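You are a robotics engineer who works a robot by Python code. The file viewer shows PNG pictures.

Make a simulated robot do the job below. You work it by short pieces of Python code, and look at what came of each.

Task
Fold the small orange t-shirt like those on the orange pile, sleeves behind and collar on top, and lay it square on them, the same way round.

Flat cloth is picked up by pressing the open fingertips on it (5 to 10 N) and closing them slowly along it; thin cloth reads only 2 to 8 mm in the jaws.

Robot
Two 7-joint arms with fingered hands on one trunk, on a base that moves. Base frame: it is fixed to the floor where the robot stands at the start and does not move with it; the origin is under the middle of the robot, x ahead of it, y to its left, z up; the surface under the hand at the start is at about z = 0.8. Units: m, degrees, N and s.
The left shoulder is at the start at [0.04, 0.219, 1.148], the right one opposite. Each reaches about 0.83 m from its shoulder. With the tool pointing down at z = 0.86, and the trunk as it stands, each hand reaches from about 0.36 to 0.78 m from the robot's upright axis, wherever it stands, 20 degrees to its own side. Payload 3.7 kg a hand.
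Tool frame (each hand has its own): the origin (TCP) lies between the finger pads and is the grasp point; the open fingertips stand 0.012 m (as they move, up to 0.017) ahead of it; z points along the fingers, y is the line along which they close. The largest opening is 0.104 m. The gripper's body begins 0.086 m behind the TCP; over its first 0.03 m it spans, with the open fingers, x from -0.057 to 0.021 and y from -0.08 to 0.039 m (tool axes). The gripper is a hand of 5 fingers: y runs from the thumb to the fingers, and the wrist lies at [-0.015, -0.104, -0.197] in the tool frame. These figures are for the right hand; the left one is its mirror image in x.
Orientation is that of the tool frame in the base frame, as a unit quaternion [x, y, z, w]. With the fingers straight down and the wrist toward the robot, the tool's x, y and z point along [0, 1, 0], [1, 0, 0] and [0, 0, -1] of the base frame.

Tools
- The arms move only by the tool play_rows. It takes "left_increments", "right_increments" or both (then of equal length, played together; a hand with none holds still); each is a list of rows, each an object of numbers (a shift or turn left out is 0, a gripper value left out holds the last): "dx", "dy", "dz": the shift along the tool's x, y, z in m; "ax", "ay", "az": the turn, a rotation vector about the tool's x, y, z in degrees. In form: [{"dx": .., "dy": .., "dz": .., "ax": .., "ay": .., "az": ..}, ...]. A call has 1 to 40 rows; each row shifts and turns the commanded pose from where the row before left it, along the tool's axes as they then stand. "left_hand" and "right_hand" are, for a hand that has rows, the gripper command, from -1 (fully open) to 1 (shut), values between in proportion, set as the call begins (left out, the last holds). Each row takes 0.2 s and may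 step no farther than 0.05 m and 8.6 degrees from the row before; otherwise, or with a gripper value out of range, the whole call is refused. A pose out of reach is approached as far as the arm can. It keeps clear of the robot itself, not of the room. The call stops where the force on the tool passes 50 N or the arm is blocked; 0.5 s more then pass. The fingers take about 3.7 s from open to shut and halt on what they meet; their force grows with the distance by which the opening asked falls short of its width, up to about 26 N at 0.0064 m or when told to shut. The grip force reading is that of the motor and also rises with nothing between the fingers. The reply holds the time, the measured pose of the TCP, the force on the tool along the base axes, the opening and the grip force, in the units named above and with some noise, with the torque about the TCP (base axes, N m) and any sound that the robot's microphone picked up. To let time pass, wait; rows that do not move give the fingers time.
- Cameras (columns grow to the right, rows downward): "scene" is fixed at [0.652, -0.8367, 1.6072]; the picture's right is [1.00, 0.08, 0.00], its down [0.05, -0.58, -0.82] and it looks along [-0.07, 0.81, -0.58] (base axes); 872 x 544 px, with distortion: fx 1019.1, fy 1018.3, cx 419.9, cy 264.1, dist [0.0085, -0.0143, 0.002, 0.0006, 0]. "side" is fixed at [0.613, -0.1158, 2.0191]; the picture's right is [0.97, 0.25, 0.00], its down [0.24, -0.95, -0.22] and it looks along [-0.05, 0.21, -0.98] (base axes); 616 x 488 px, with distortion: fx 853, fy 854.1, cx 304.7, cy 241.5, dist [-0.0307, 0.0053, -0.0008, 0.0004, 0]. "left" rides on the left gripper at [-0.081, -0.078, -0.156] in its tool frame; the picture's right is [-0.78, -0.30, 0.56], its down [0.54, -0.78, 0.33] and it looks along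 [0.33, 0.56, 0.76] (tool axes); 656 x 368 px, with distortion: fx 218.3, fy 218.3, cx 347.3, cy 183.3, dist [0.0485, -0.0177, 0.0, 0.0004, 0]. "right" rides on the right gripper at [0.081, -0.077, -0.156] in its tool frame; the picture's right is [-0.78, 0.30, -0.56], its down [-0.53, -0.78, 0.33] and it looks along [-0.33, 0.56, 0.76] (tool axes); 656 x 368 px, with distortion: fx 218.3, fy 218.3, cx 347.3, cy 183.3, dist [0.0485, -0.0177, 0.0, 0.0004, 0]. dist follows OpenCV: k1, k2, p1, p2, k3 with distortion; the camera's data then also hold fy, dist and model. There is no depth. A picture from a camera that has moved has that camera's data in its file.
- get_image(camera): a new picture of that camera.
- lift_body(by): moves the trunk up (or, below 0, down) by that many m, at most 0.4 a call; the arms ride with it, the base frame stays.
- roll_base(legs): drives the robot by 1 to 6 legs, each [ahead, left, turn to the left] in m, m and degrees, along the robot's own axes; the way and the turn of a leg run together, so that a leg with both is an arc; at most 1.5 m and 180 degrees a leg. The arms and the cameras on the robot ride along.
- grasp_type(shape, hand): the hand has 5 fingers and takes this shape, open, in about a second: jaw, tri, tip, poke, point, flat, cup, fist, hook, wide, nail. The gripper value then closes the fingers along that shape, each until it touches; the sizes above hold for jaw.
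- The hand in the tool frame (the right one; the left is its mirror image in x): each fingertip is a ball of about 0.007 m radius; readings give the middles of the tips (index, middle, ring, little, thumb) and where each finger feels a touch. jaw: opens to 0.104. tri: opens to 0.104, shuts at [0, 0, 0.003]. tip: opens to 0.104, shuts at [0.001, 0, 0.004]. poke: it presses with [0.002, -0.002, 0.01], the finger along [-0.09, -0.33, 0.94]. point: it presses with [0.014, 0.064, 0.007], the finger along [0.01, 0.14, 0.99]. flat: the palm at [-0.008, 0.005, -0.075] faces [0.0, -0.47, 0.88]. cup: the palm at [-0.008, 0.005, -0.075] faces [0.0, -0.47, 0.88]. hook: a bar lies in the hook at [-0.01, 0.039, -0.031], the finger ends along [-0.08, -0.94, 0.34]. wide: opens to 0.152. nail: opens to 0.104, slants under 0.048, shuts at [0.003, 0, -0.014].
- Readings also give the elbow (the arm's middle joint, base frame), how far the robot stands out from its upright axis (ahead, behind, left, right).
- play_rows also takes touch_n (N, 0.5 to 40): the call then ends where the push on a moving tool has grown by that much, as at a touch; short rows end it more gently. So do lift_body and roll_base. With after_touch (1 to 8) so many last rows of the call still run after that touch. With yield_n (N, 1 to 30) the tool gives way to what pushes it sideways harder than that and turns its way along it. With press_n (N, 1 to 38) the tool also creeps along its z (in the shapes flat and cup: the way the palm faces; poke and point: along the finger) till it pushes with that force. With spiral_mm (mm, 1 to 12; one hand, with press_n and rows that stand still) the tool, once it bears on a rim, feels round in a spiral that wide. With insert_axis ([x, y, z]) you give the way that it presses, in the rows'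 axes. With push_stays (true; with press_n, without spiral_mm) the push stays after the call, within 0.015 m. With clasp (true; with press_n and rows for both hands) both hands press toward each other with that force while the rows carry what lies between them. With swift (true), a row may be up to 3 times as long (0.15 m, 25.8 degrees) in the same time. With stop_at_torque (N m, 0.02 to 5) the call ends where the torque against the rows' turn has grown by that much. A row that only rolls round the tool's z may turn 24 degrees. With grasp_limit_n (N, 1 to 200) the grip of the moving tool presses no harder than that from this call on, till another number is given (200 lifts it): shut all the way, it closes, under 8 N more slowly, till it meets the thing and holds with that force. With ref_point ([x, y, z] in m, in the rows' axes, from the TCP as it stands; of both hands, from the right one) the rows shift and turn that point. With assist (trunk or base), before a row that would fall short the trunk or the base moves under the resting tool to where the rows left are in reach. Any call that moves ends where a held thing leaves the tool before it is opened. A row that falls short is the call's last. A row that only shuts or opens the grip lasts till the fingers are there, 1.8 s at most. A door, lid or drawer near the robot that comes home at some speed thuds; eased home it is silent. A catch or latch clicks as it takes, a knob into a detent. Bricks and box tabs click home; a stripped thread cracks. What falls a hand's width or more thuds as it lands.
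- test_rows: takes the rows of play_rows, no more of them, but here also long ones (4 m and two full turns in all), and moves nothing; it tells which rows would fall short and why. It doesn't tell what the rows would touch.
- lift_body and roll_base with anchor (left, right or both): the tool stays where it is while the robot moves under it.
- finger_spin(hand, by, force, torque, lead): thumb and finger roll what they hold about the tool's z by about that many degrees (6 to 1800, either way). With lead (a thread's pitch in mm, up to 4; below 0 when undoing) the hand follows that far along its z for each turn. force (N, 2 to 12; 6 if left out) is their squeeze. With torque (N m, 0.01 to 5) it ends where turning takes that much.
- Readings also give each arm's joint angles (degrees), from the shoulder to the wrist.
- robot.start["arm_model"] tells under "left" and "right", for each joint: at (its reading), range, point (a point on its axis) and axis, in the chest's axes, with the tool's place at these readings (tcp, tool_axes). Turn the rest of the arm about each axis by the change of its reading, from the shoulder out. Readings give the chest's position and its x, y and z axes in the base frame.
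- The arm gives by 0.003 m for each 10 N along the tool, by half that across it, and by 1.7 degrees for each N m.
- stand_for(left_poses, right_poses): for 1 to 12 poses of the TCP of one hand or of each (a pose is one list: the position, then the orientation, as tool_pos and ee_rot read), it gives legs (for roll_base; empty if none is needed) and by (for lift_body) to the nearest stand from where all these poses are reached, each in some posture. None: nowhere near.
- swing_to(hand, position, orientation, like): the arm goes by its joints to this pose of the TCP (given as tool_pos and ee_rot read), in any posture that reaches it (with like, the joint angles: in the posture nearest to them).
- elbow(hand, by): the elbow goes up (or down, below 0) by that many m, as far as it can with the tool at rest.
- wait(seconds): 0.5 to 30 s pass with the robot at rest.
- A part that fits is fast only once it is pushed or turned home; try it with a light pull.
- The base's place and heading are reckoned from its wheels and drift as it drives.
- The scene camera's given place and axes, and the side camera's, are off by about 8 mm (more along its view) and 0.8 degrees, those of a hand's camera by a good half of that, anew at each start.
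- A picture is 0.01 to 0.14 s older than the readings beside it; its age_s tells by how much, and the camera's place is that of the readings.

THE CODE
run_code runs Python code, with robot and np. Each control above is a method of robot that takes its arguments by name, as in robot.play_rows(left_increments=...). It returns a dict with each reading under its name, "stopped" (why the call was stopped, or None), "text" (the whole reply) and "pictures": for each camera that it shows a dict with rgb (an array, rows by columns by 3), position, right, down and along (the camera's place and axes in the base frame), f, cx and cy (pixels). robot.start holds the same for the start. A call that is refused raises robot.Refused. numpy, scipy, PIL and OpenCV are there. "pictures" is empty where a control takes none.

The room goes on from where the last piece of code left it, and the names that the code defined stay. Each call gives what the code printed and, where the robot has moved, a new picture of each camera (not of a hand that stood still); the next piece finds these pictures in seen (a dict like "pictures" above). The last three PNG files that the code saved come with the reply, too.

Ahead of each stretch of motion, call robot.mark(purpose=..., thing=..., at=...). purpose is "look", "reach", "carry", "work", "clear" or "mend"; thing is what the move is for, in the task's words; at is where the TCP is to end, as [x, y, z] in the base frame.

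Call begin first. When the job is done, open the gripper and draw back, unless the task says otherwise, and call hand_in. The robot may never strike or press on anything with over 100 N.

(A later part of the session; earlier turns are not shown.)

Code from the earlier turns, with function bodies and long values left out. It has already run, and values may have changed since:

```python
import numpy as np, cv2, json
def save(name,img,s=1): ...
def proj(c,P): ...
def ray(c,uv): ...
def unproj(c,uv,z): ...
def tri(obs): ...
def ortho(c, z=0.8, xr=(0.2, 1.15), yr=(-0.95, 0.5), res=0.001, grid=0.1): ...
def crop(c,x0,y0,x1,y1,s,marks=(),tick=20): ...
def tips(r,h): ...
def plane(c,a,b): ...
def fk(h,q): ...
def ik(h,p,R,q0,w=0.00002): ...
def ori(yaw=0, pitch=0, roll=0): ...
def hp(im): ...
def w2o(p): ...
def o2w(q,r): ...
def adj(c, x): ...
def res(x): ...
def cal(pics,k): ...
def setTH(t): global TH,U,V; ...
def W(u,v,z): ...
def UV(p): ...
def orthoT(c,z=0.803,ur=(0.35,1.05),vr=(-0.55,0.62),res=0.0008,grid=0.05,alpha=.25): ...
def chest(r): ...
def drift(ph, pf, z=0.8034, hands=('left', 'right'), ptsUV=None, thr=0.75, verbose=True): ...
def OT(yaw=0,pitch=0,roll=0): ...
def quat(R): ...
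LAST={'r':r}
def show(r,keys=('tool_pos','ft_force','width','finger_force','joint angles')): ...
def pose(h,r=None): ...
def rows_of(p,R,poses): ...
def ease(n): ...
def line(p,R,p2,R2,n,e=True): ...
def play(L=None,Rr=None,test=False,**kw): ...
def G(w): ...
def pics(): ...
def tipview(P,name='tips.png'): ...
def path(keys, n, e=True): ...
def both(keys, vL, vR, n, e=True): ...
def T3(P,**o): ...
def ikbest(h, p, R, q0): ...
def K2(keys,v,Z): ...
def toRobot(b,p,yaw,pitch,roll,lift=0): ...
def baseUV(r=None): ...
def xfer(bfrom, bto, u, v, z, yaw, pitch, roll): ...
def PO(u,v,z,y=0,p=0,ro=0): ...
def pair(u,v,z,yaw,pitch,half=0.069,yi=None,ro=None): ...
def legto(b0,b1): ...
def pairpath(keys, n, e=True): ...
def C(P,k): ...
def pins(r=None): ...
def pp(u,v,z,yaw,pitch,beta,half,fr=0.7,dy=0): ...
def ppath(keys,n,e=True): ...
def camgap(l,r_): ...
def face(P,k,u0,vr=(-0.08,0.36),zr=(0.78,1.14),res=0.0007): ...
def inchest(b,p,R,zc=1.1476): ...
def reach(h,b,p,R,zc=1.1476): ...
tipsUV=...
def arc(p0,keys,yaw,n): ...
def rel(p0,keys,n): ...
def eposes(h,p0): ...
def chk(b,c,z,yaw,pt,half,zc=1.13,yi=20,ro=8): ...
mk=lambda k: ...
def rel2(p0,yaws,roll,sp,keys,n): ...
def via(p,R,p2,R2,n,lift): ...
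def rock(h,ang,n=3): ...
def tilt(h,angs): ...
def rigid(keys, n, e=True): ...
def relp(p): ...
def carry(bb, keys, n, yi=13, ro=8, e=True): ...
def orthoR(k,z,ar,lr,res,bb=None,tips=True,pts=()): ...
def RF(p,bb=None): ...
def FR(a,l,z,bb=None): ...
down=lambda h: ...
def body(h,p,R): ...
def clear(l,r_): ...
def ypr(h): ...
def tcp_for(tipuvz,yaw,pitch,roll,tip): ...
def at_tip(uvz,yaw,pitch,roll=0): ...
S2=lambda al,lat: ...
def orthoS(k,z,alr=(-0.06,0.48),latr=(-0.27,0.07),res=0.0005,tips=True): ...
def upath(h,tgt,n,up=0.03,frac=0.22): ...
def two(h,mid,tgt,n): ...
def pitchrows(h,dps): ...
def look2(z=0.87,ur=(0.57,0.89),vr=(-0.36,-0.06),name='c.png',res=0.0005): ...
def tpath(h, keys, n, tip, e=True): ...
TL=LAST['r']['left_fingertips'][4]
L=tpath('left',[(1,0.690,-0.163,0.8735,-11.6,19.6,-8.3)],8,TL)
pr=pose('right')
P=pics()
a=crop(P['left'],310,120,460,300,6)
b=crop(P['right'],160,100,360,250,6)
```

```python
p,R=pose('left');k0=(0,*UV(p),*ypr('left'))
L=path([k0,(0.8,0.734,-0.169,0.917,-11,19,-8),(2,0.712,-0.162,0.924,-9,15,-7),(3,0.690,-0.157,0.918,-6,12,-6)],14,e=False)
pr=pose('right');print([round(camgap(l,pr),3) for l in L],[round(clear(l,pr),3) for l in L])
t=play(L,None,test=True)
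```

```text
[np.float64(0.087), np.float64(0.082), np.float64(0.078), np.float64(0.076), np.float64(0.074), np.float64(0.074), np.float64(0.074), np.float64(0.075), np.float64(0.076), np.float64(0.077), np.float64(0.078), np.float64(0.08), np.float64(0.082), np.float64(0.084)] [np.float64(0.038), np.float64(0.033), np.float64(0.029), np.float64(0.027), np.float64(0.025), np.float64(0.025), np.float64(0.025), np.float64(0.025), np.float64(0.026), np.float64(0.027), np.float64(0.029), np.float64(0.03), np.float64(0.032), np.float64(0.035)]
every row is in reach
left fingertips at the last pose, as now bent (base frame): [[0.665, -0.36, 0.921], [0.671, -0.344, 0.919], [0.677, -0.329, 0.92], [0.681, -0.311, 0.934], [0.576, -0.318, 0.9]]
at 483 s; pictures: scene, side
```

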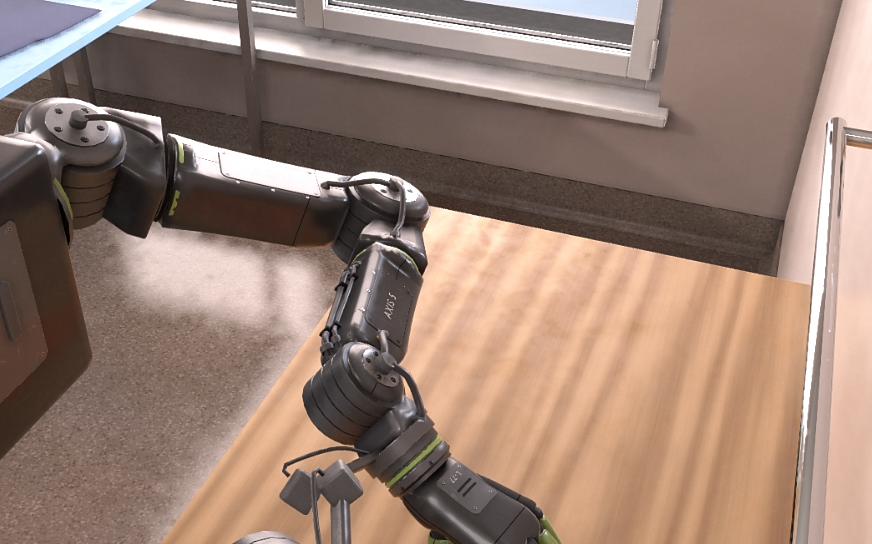

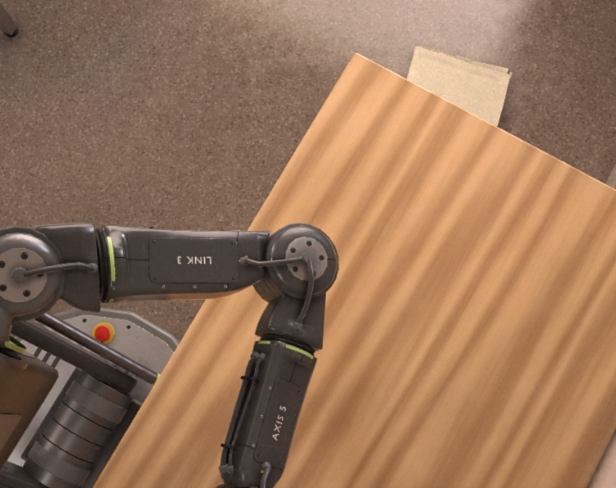

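```python
robot.mark(purpose='reach',thing='left shoulder and collar of the small orange t-shirt',at=list(map(float,L[-1][0])))
r=play(L,None,left_hand=G(0.008))
P=pics()
look2(0.885)
save('a.png',P['left']['rgb'],2);save('b.png',P['right']['rgb'],2)
print(tipsUV('left').round(3))
```

```text
t 485.9 stopped None
left uvz [ 0.6883 -0.1574  0.914 ] ypr [-6.1 12.  -5.8] F [-0.2  0.1  0.4] w 0.0086 gf 0.0 q [68, 34, -75, 124, 29, -86, 79]
right uvz [ 0.7528 -0.2763  0.9358] ypr [13.8  5.9  5.9] F [ 0.5 -0.1  0.5] w 0.0842 gf 0.0 q [64, 31, -57, 105, 44, -79, 48]
[[ 0.699 -0.165  0.913]
 [ 0.701 -0.147  0.91 ]
 [ 0.702 -0.131  0.915]
 [ 0.704 -0.115  0.924]
 [ 0.677 -0.157  0.908]]
at 486 s; pictures: scene, left, side, c.png, a.png, b.png
```

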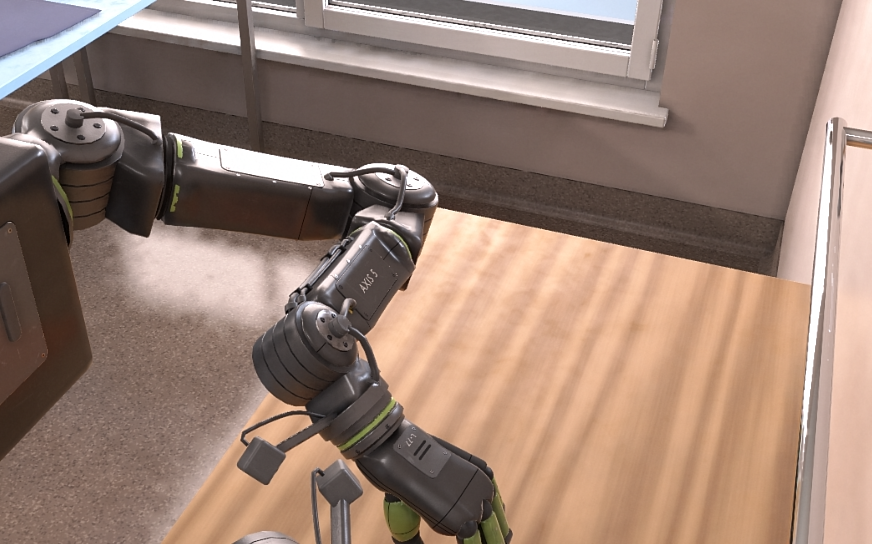

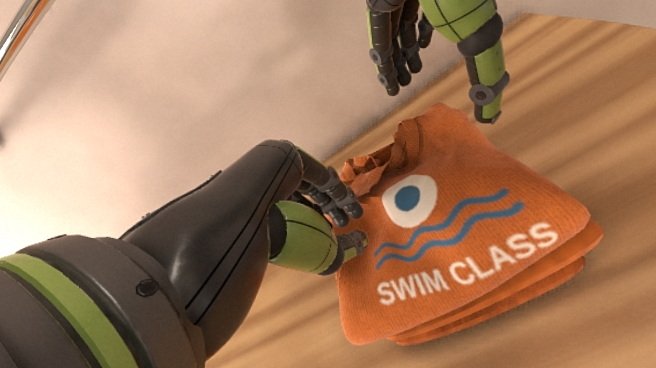

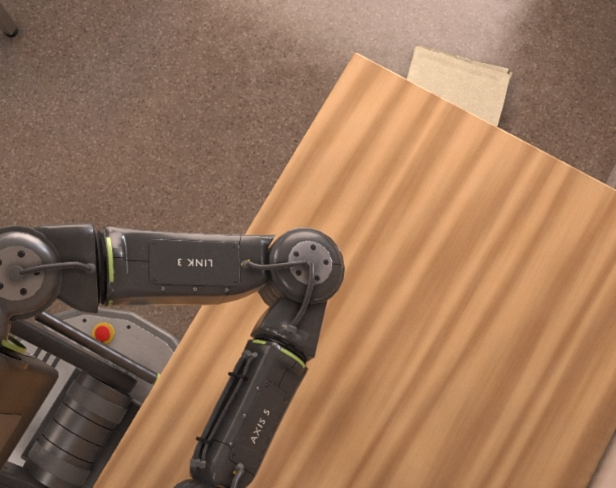

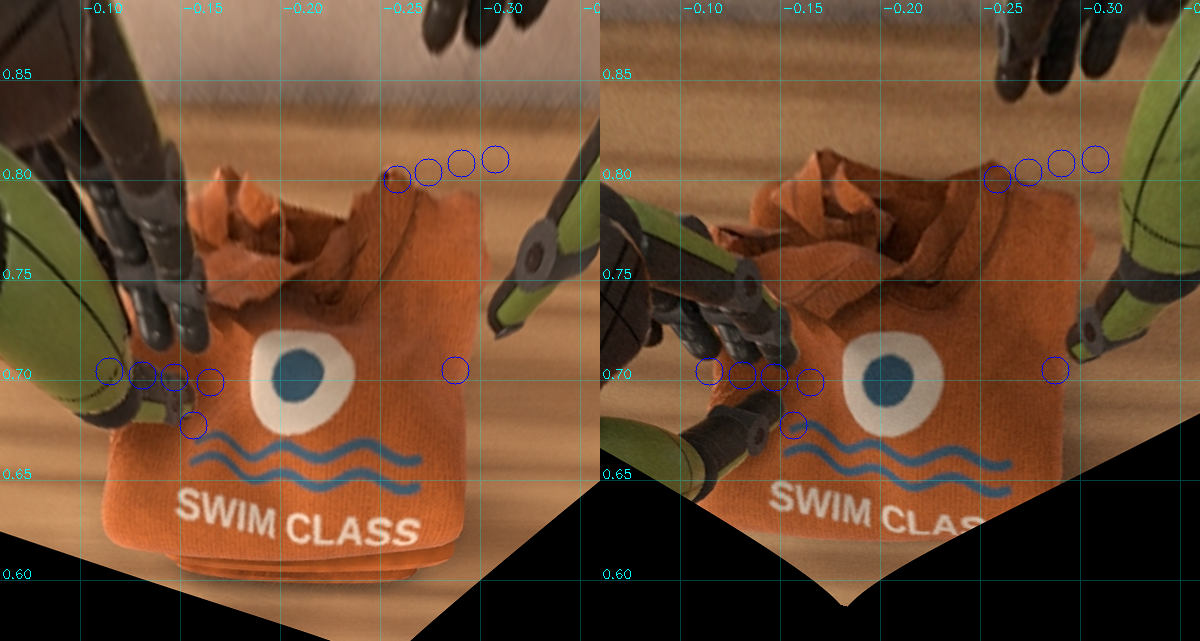

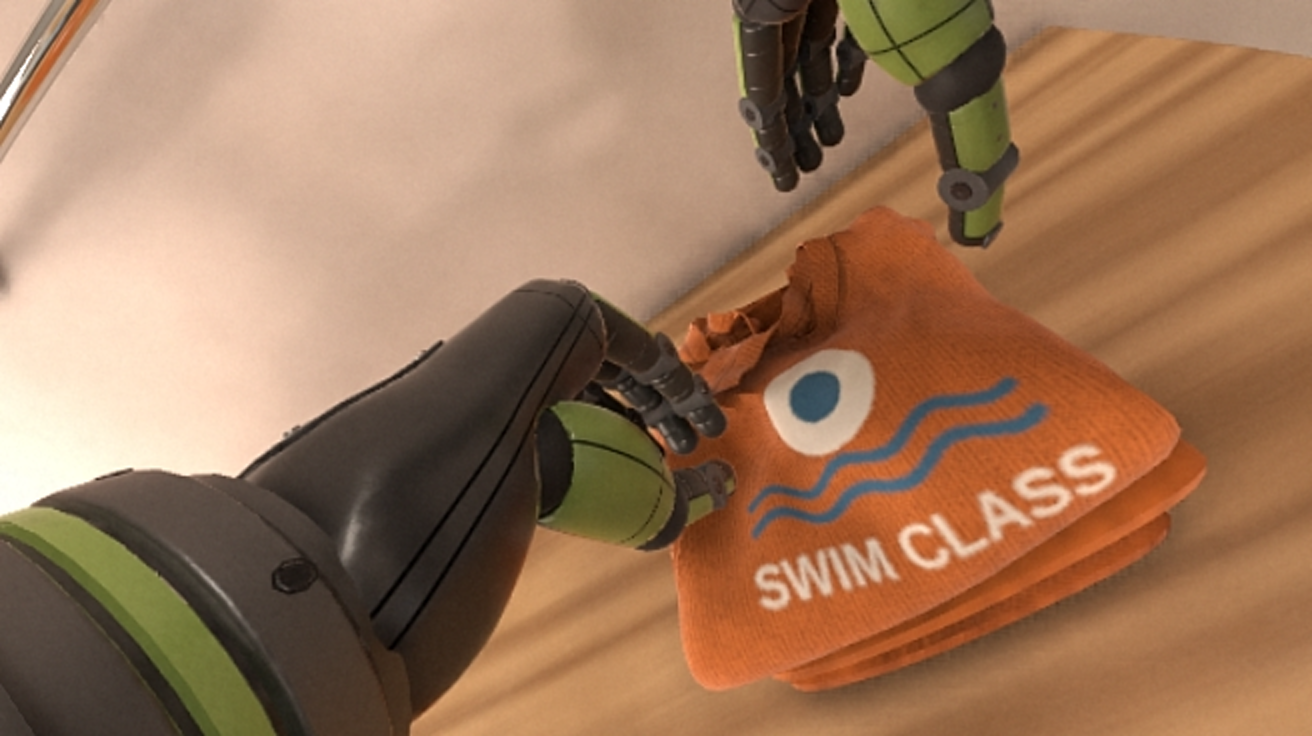

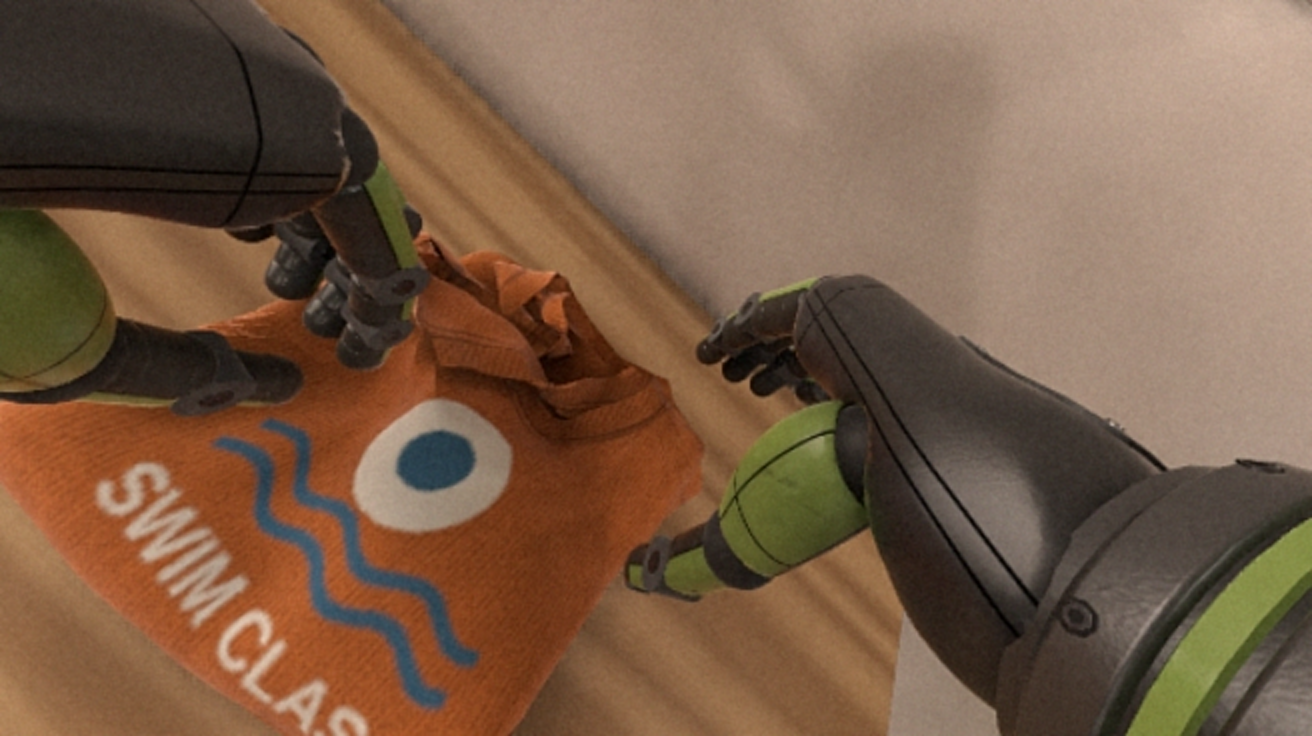

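```python
p,R=pose('left');k0=(0,*UV(p),*ypr('left'))
L=path([k0,(1,0.694,-0.158,0.897,-6,15,-6),(2,0.694,-0.158,0.872,-6,15,-6)],9,e=False)
robot.mark(purpose='reach',thing='left shoulder and collar of the small orange t-shirt',at=list(map(float,W(0.694,-0.158,0.88))))
r=play(L,None,touch_n=2.5)
P=pics()
look2(0.88)
save('a.png',crop(P['left'],290,110,480,300,5));save('b.png',crop(P['right'],110,90,360,280,4))
print(tipsUV('left').round(3));print([l for l in LAST['r']['text'].split('\n') if 'touch' in l])
```

```text
t 488.3 stopped stopped in row 9 (left hand): the force on the tool changed by as much as was asked; the commanded pose now lies on the row's line, as far along as the tool got
left uvz [ 0.6935 -0.1584  0.8832] ypr [-6.1 14.7 -5.8] F [-0.4  0.5  2. ] w 0.0095 gf 0.1 q [64, 35, -78, 122, 20, -82, 80]
right uvz [ 0.753  -0.2761  0.9357] ypr [13.8  5.9  5.9] F [0.5 0.  0.5] w 0.0842 gf 0.2 q [64, 31, -57, 105, 44, -79, 48]
[[ 0.704 -0.166  0.883]
 [ 0.707 -0.149  0.88 ]
 [ 0.707 -0.133  0.884]
 [ 0.709 -0.116  0.894]
 [ 0.684 -0.158  0.877]]
[]
at 488 s; pictures: scene, left, side, c.png, a.png, b.png
```

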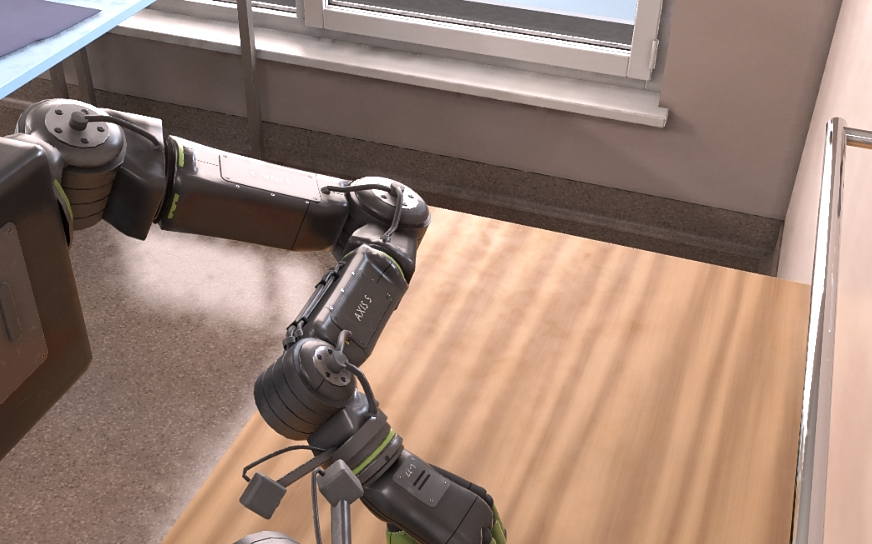

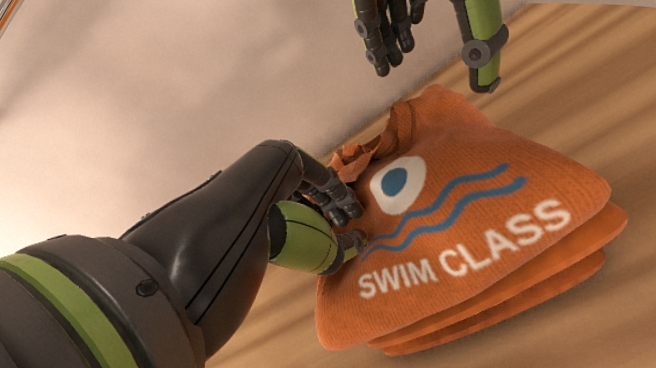

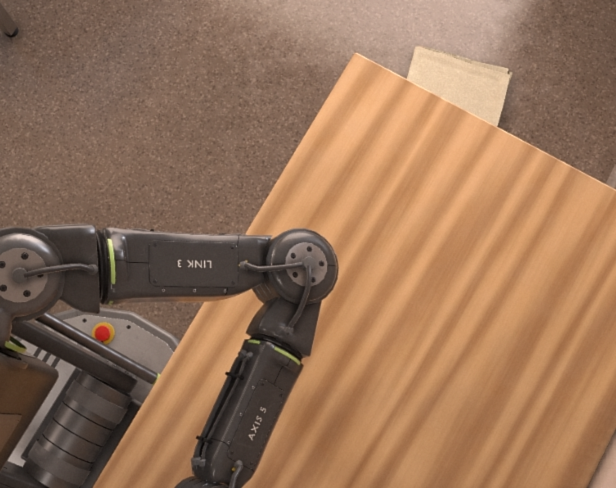

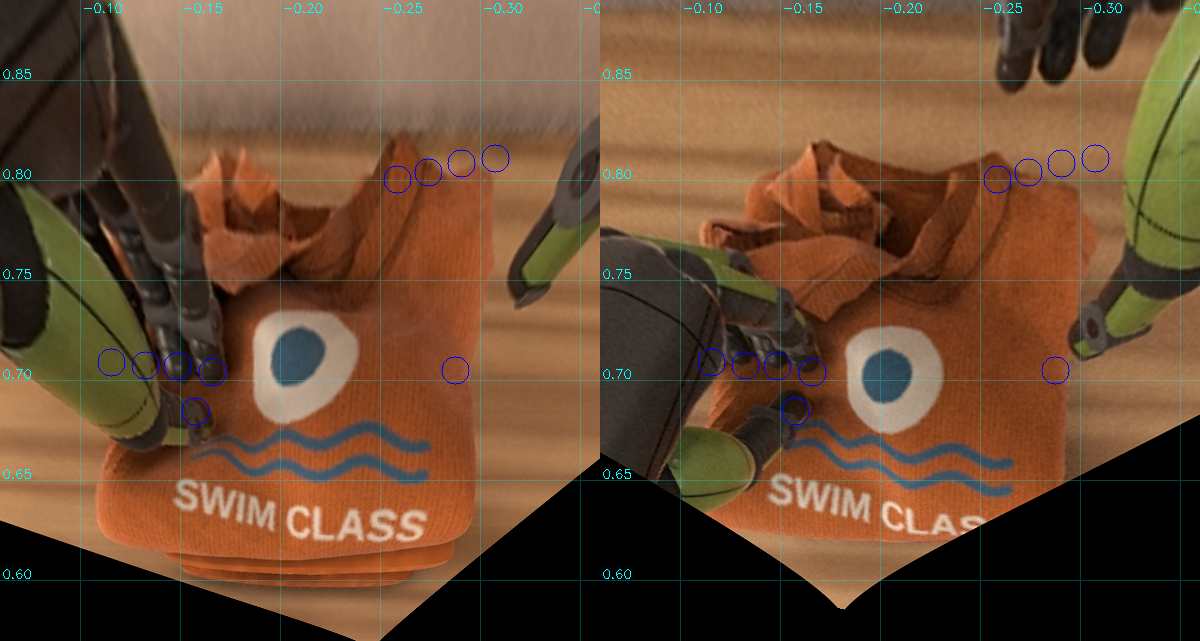

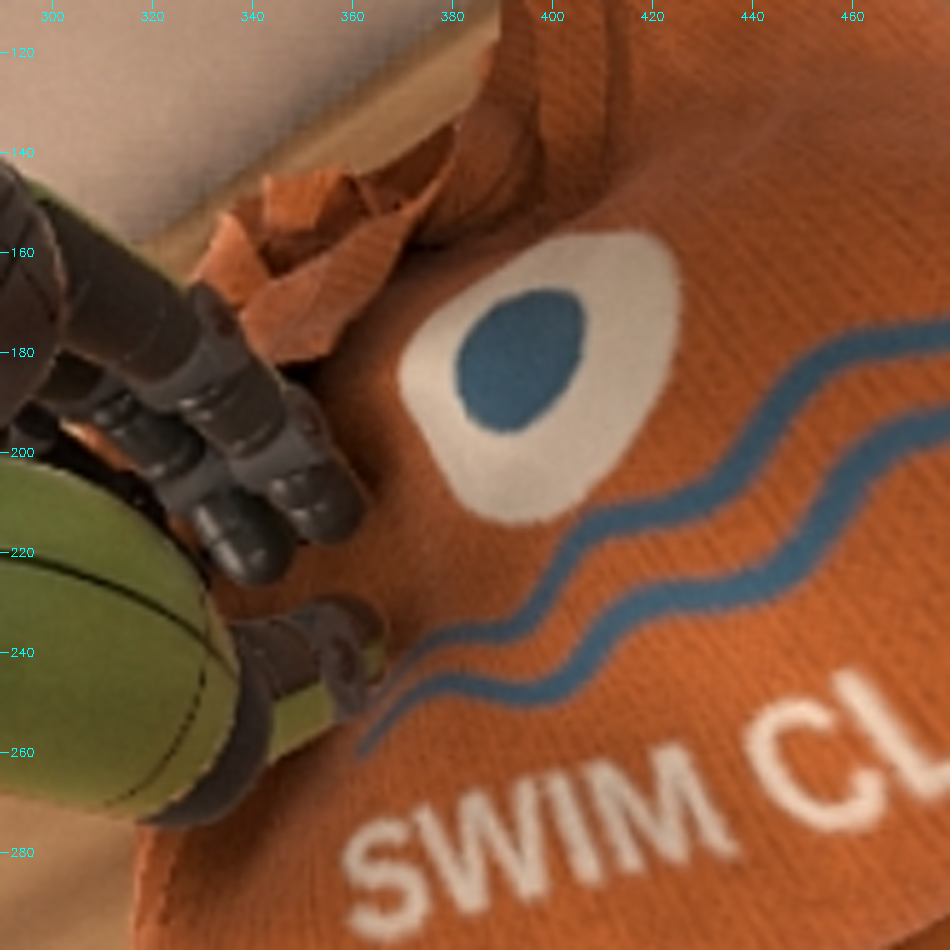

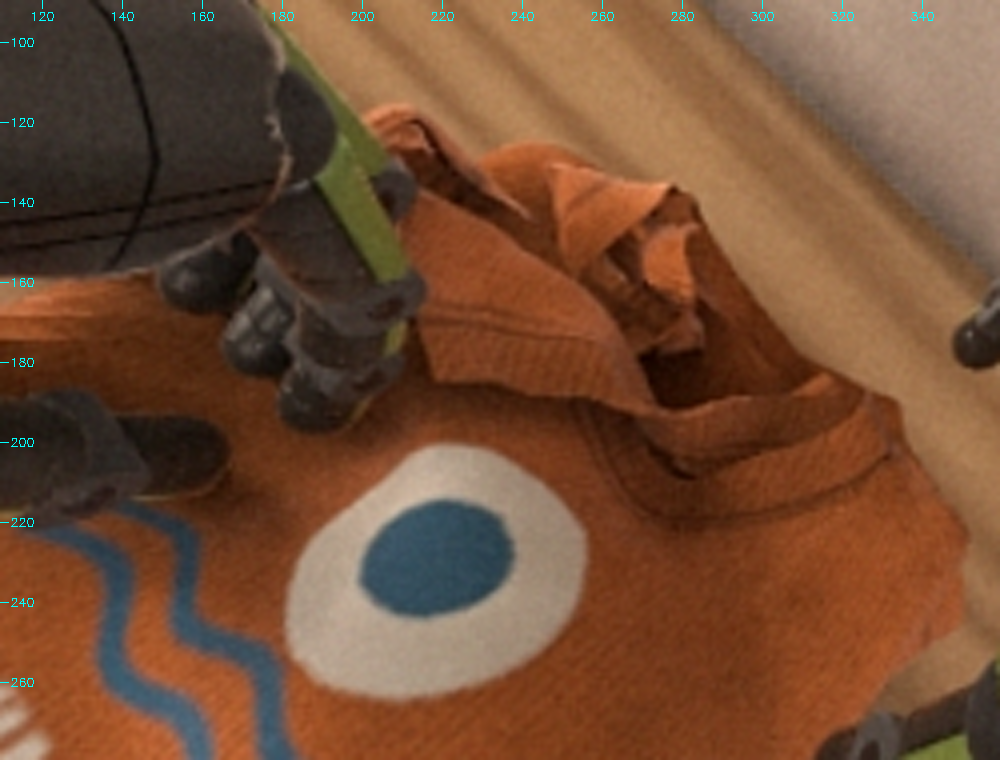

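```python
def spread(h,thumb,w0,w1,yaw,p0,p1,roll,rate=0.028,z1=None):
    n=int(np.ceil(abs(w1-w0)/rate/0.2));out=[]
    for i in range(1,n+1):
        w=w0+np.sign(w1-w0)*min(abs(w1-w0),rate*0.2*i);s=(w-w0)/(w1-w0)
        R=OT(yaw,p0+(p1-p0)*s,roll);t=np.array(thumb,float)
        if z1 is not None:t[2]+=(z1-t[2])*min(1,2*s)
        out.append((W(*t)-R@np.array([0,-(w/2+0.0075),0.0035]),R))
    return out
L=spread('left',(0.683,-0.158,0.8765),0.0095,0.058,-6,14.7,8,-6,z1=0.875)
pr=pose('right');print(len(L),[round(camgap(l,pr),3) for l in L],[round(clear(l,pr),3) for l in L])
t=play(L,None,test=True)
if 'every row is in reach' in t['text'] and min(camgap(l,pr) for l in L)>0.05:
    robot.mark(purpose='work',thing='left shoulder and collar of the small orange t-shirt',at=list(map(float,L[-1][0])))
    r=play(L,None,left_hand=G(0.058))
    P=pics()
    look2(0.88)
    save('a.png',crop(P['left'],290,110,480,300,5));save('b.png',crop(P['right'],110,90,360,280,4))
    print(tipsUV('left').round(3));print([l for l in LAST['r']['text'].split('\n') if 'touch' in l])
```

```text
9 [np.float64(0.102), np.float64(0.097), np.float64(0.093), np.float64(0.088), np.float64(0.084), np.float64(0.079), np.float64(0.075), np.float64(0.07), np.float64(0.068)] [np.float64(0.054), np.float64(0.049), np.float64(0.044), np.float64(0.04), np.float64(0.035), np.float64(0.031), np.float64(0.027), np.float64(0.023), np.float64(0.02)]
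every row is in reach
left fingertips at the last pose, as now bent (base frame): [[0.658, -0.357, 0.881], [0.665, -0.342, 0.879], [0.67, -0.326, 0.882], [0.677, -0.31, 0.892], [0.64, -0.344, 0.878]]
t 490.6 stopped None
left uvz [ 0.7191 -0.1611  0.8835] ypr [-5.9  8.2 -6.1] F [-0.5  0.6  1.1] w 0.0197 gf 1.1 q [66, 32, -75, 114, 31, -80, 74]
right uvz [ 0.7528 -0.2764  0.9358] ypr [13.8  5.9  5.9] F [ 0.4 -0.1  0.4] w 0.0842 gf 0.0 q [64, 31, -57, 105, 44, -79, 48]
[[ 0.733 -0.169  0.882]
 [ 0.734 -0.152  0.881]
 [ 0.732 -0.135  0.883]
 [ 0.734 -0.119  0.892]
 [ 0.7   -0.16   0.878]]
[]
at 491 s; pictures: scene, left, side, c.png, a.png, b.png
```

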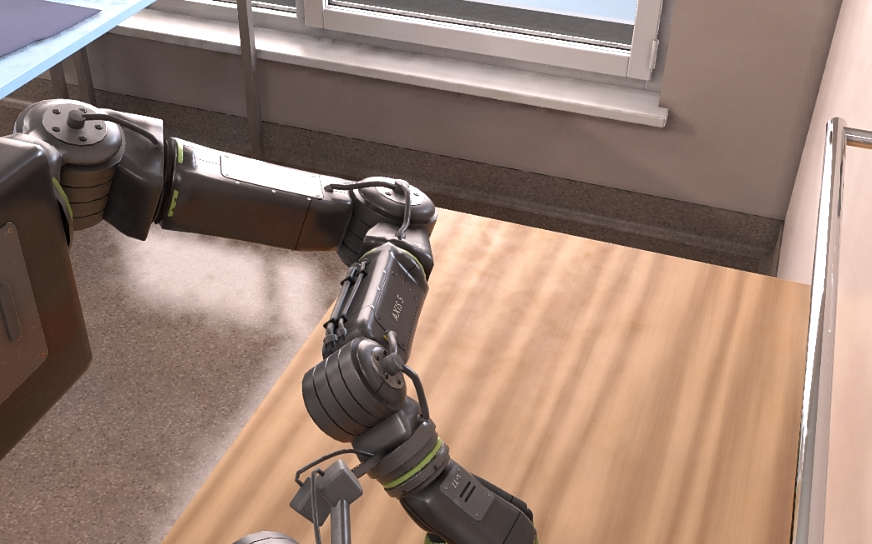

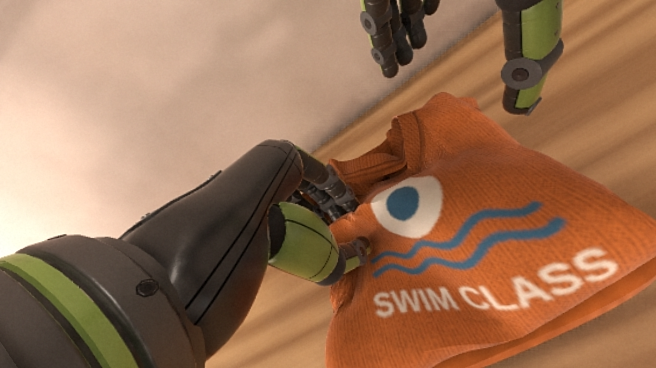

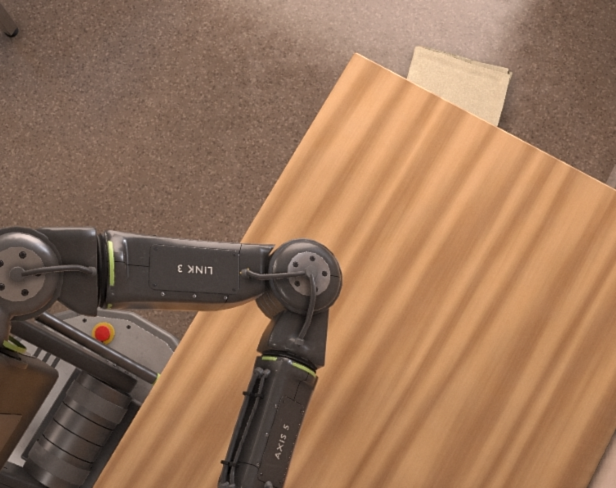

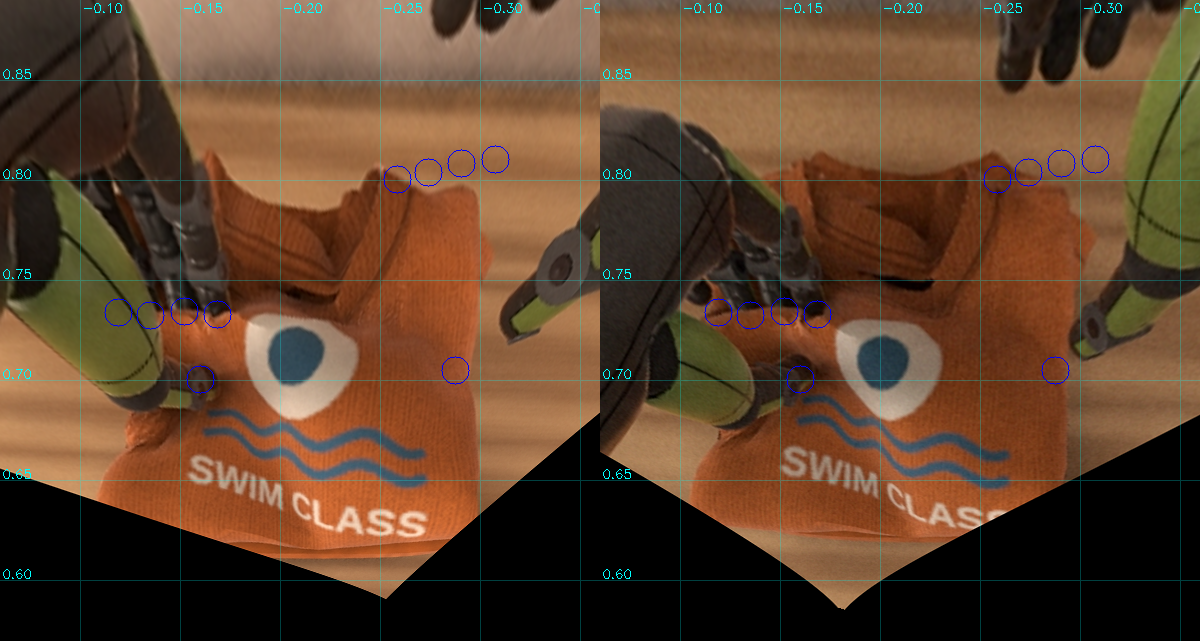

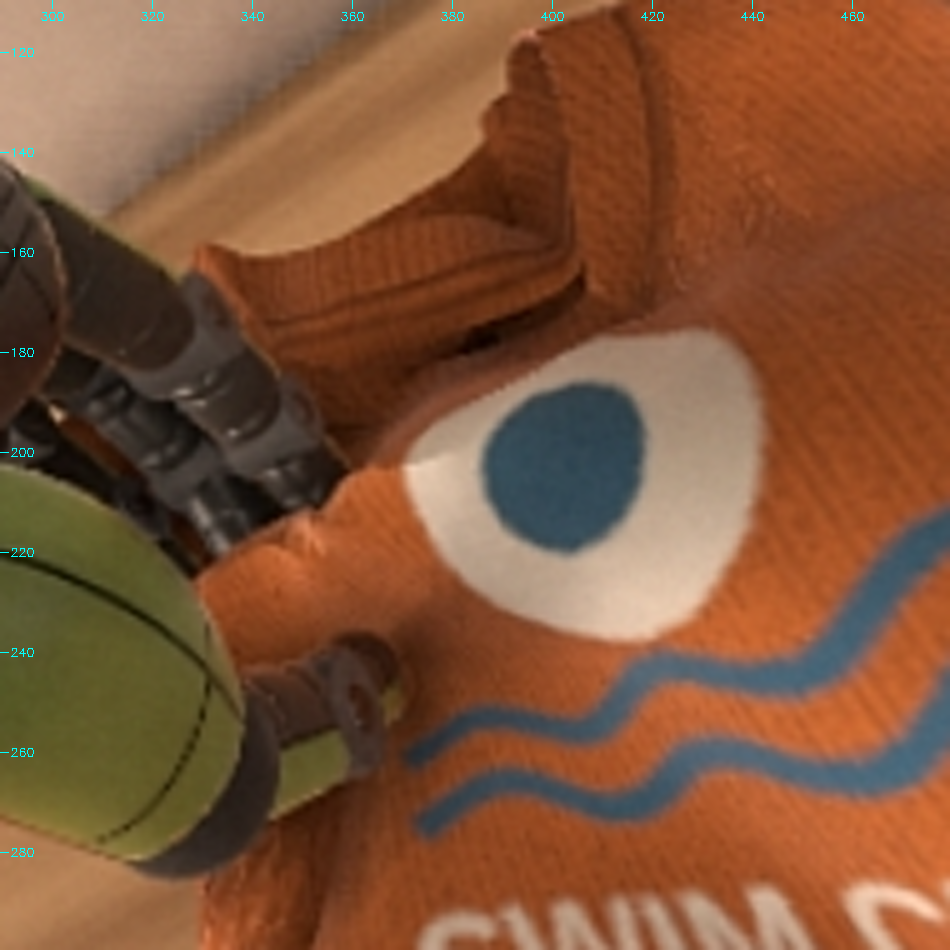

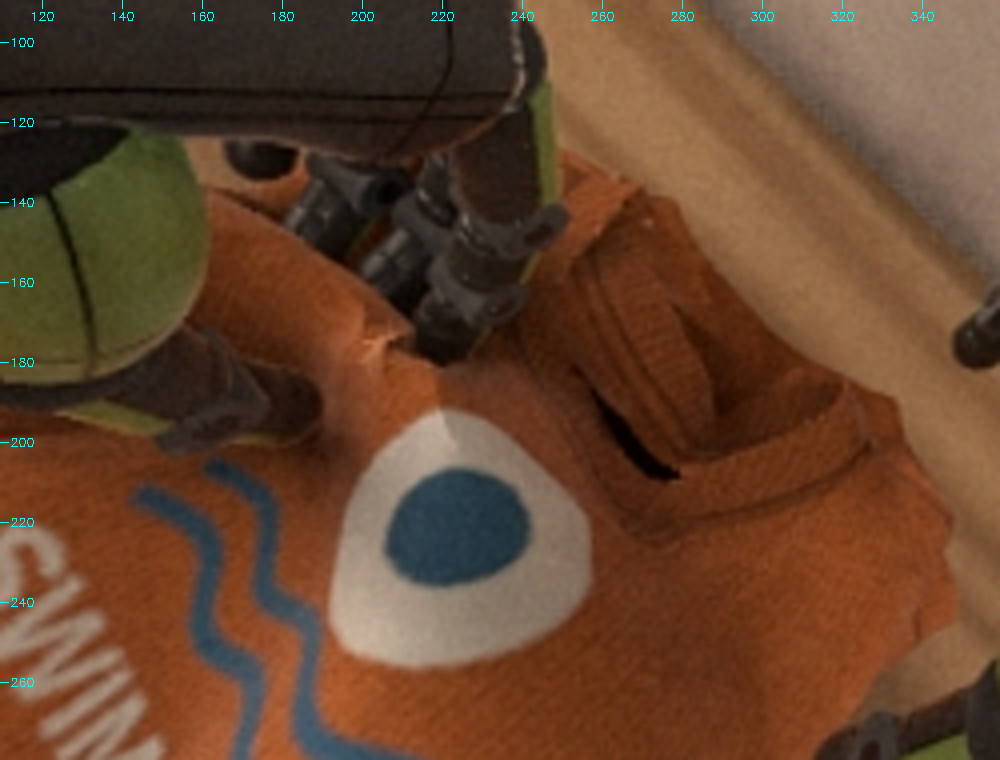

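```python
print(LAST['r']['text'])
g=robot.get_image(camera='right');print(g['text'])
P=pics()
save('a.png',P['left']['rgb'],2);save('b.png',P['right']['rgb'],2)
```

```text
clock: 490.6
left_tool_pos: [0.6499, -0.3474, 0.8835]
left_ee_rot: [0.825, 0.558, -0.004, 0.089]
left_ft_force: [-0.3, 0.7, 1.1]
left_moment: [-0.09, -0.05, -0.05]
left_width: 0.0197
left_finger_force: 1.1
left_shape: jaw
left_fingertips: [[-0.0059, 0.0138, 0.004], [0.0106, 0.0138, 0.0033], [0.0269, 0.0102, -0.0009], [0.0419, 0.0114, -0.0116], [-0.0008, -0.0193, 0.0024]]
left_joint angles: [66.5, 32.3, -75.1, 113.6, 30.9, -79.7, 74.4]
left_elbow: [0.5387, 0.0248, 1.0208]
right_tool_pos: [0.6516, -0.4675, 0.9358]
right_ee_rot: [0.714, 0.697, 0.073, 0.001]
right_ft_force: [0.4, -0.2, 0.4]
right_moment: [0.01, 0.09, 0.03]
right_width: 0.0842
right_finger_force: 0.0
right_shape: jaw
right_fingertips: [[0.0053, 0.0501, 0.0042], [-0.0107, 0.0496, 0.0037], [-0.0276, 0.0501, 0.0005], [-0.0429, 0.0499, -0.0163], [0.0, -0.05, 0.0028]]
right_joint angles: [63.8, 31.4, -57.1, 105.3, 43.9, -78.8, 47.7]
right_elbow: [0.3249, -0.6861, 1.0139]
left joints allow a turn about the tool's z of: [220.0, -110.0]
trunk travel left (down, up): [-0.365, 0.107]
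robot x, y, heading: [0.1487, -0.2509, -16.5]
stands out: [0.62, 0.36, 0.44, 0.44]
chest position: [0.1498, -0.2477, 1.1271]
chest axes: [[0.9585, -0.2851, -0.0023], [0.2851, 0.9585, 0.0], [0.0022, -0.0007, 1.0]]
taken
at 491 s; pictures: a.png, b.png
```

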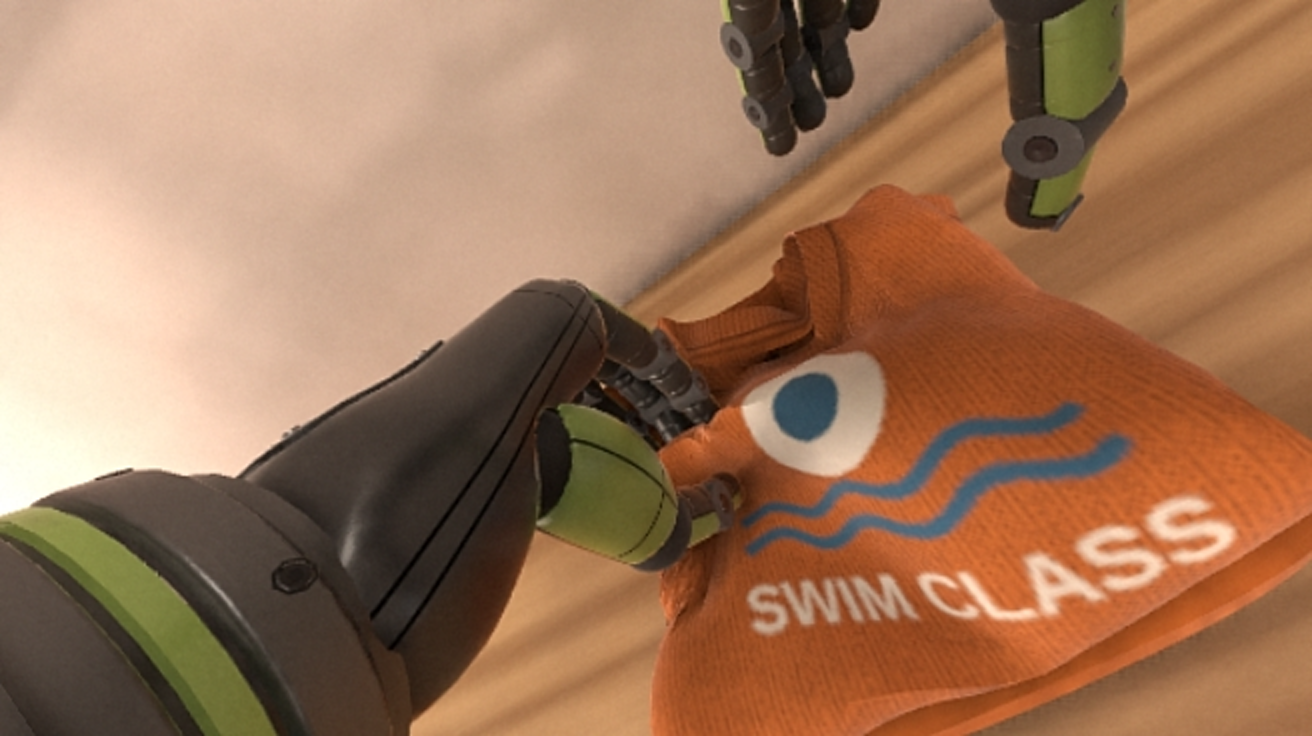

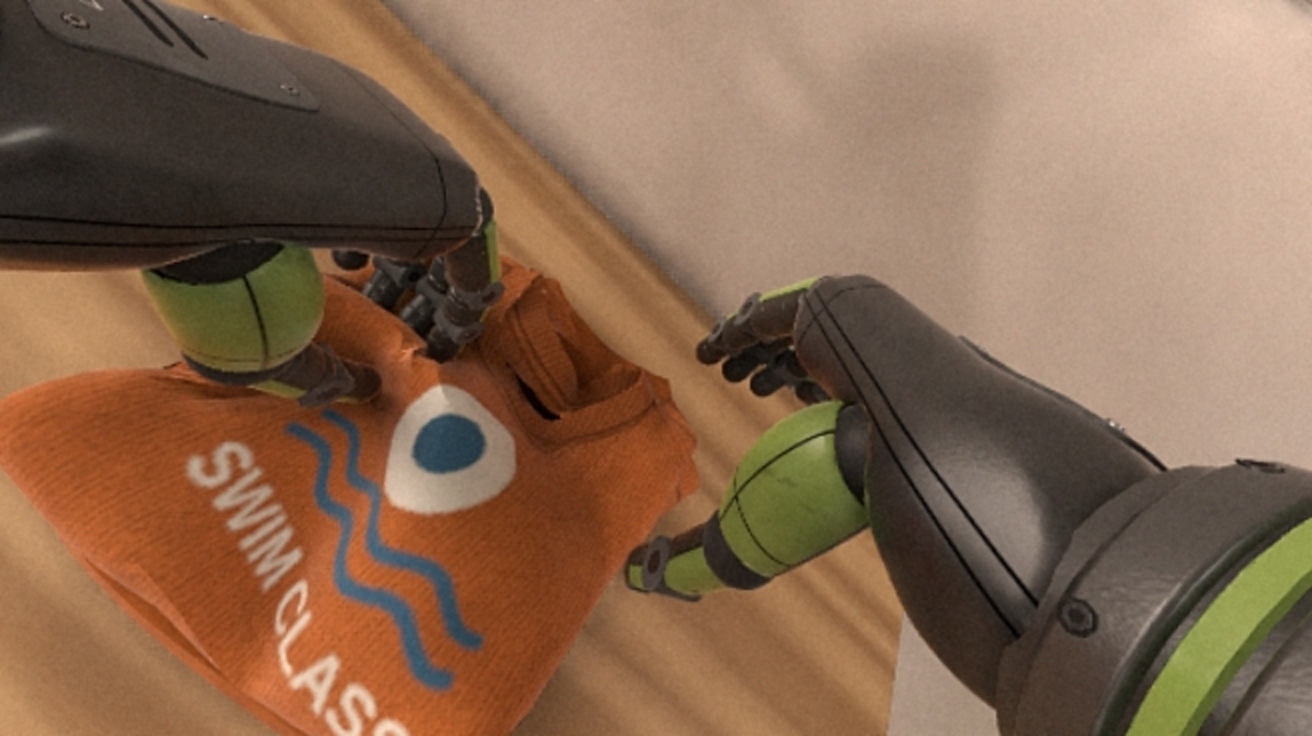

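```python
p,R=pose('left');k0=(0,*UV(p),*ypr('left'))
L=path([k0,(1,0.720,-0.161,0.892,-6,8,-6),(2,0.727,-0.158,0.912,-8,7,-6),(3.3,0.752,-0.135,0.948,-14,5,-6)],12,e=False)
pr=pose('right');print(len(L),[round(camgap(l,pr),3) for l in L],[round(clear(l,pr),3) for l in L])
t=play(L,None,test=True)
```

```text
12 [np.float64(0.067), np.float64(0.065), np.float64(0.062), np.float64(0.059), np.float64(0.055), np.float64(0.05), np.float64(0.046), np.float64(0.043), np.float64(0.042), np.float64(0.046), np.float64(0.053), np.float64(0.064)] [np.float64(0.019), np.float64(0.017), np.float64(0.014), np.float64(0.011), np.float64(0.007), np.float64(0.002), np.float64(-0.003), np.float64(-0.007), np.float64(-0.008), np.float64(-0.005), np.float64(0.003), np.float64(0.013)]
every row is in reach
left fingertips at the last pose, as now bent (base frame): [[0.698, -0.344, 0.945], [0.706, -0.329, 0.945], [0.711, -0.313, 0.946], [0.719, -0.299, 0.956], [0.672, -0.323, 0.944]]
at 491 s; pictures: scene, side
```

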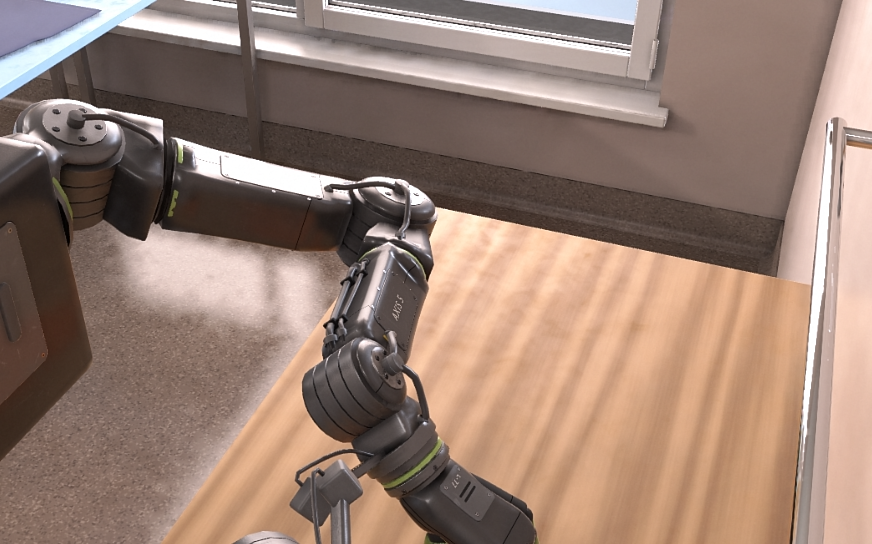

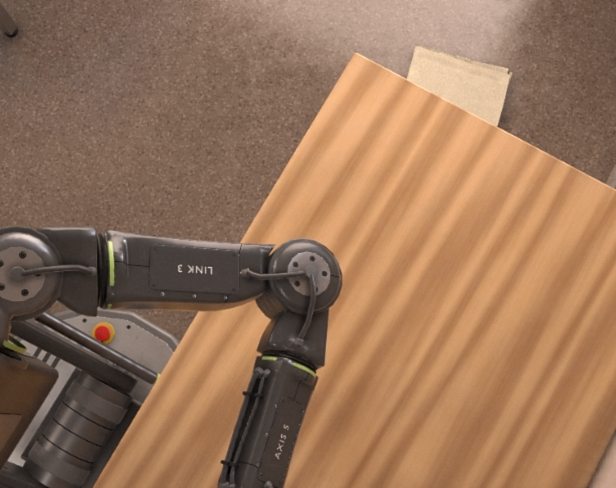

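```python
p,R=pose('left');k0=(0,*UV(p),*ypr('left'))
L=path([k0,(1,0.720,-0.161,0.892,-6,8,-6),(2,0.727,-0.157,0.912,-8,7,-6),(3.6,0.765,-0.105,0.965,-12,3,-6)],13,e=False)
p,R=pose('right');k1=(0,*UV(p),*ypr('right'))
Rr=path([k1,(1,0.768,-0.318,0.968,12,3,6)],13)
print([round(camgap(l,r_),3) for l,r_ in zip(L,Rr)])
t=play(L,Rr,test=True)
if 'every row is in reach' in t['text'] and min(camgap(l,r_) for l,r_ in zip(L,Rr))>0.055:
    robot.mark(purpose='clear',thing='small orange t-shirt',at=list(map(float,L[-1][0])))
    r=play(L,Rr,left_hand=G(0.058))
    P=pics()
    look2(0.88)
    save('a.png',P['left']['rgb'],2);save('b.png',P['right']['rgb'],2)
```

```text
[np.float64(0.07), np.float64(0.071), np.float64(0.073), np.float64(0.074), np.float64(0.076), np.float64(0.077), np.float64(0.078), np.float64(0.079), np.float64(0.083), np.float64(0.089), np.float64(0.097), np.float64(0.109), np.float64(0.124)]
every row is in reach
left fingertips at the last pose, as now bent (base frame): [[0.719, -0.318, 0.962], [0.726, -0.303, 0.961], [0.73, -0.286, 0.962], [0.738, -0.272, 0.973], [0.692, -0.298, 0.962]]
right fingertips at the last pose, as now bent (base frame): [[0.706, -0.508, 0.967], [0.705, -0.525, 0.965], [0.704, -0.542, 0.967], [0.702, -0.559, 0.982], [0.606, -0.508, 0.962]]
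t 493.7 stopped None
left uvz [ 0.7651 -0.1051  0.9646] ypr [-12.1   2.9  -6. ] F [-0.4 -0.   0.2] w 0.056 gf 0.0 q [77, 38, -67, 103, 55, -76, 52]
right uvz [ 0.7682 -0.3177  0.9681] ypr [12.2  3.2  5.8] F [0.4 0.1 0.4] w 0.0842 gf 0.1 q [68, 34, -54, 101, 52, -82, 42]
at 494 s; pictures: scene, right, left, side, c.png, a.png, b.png
```

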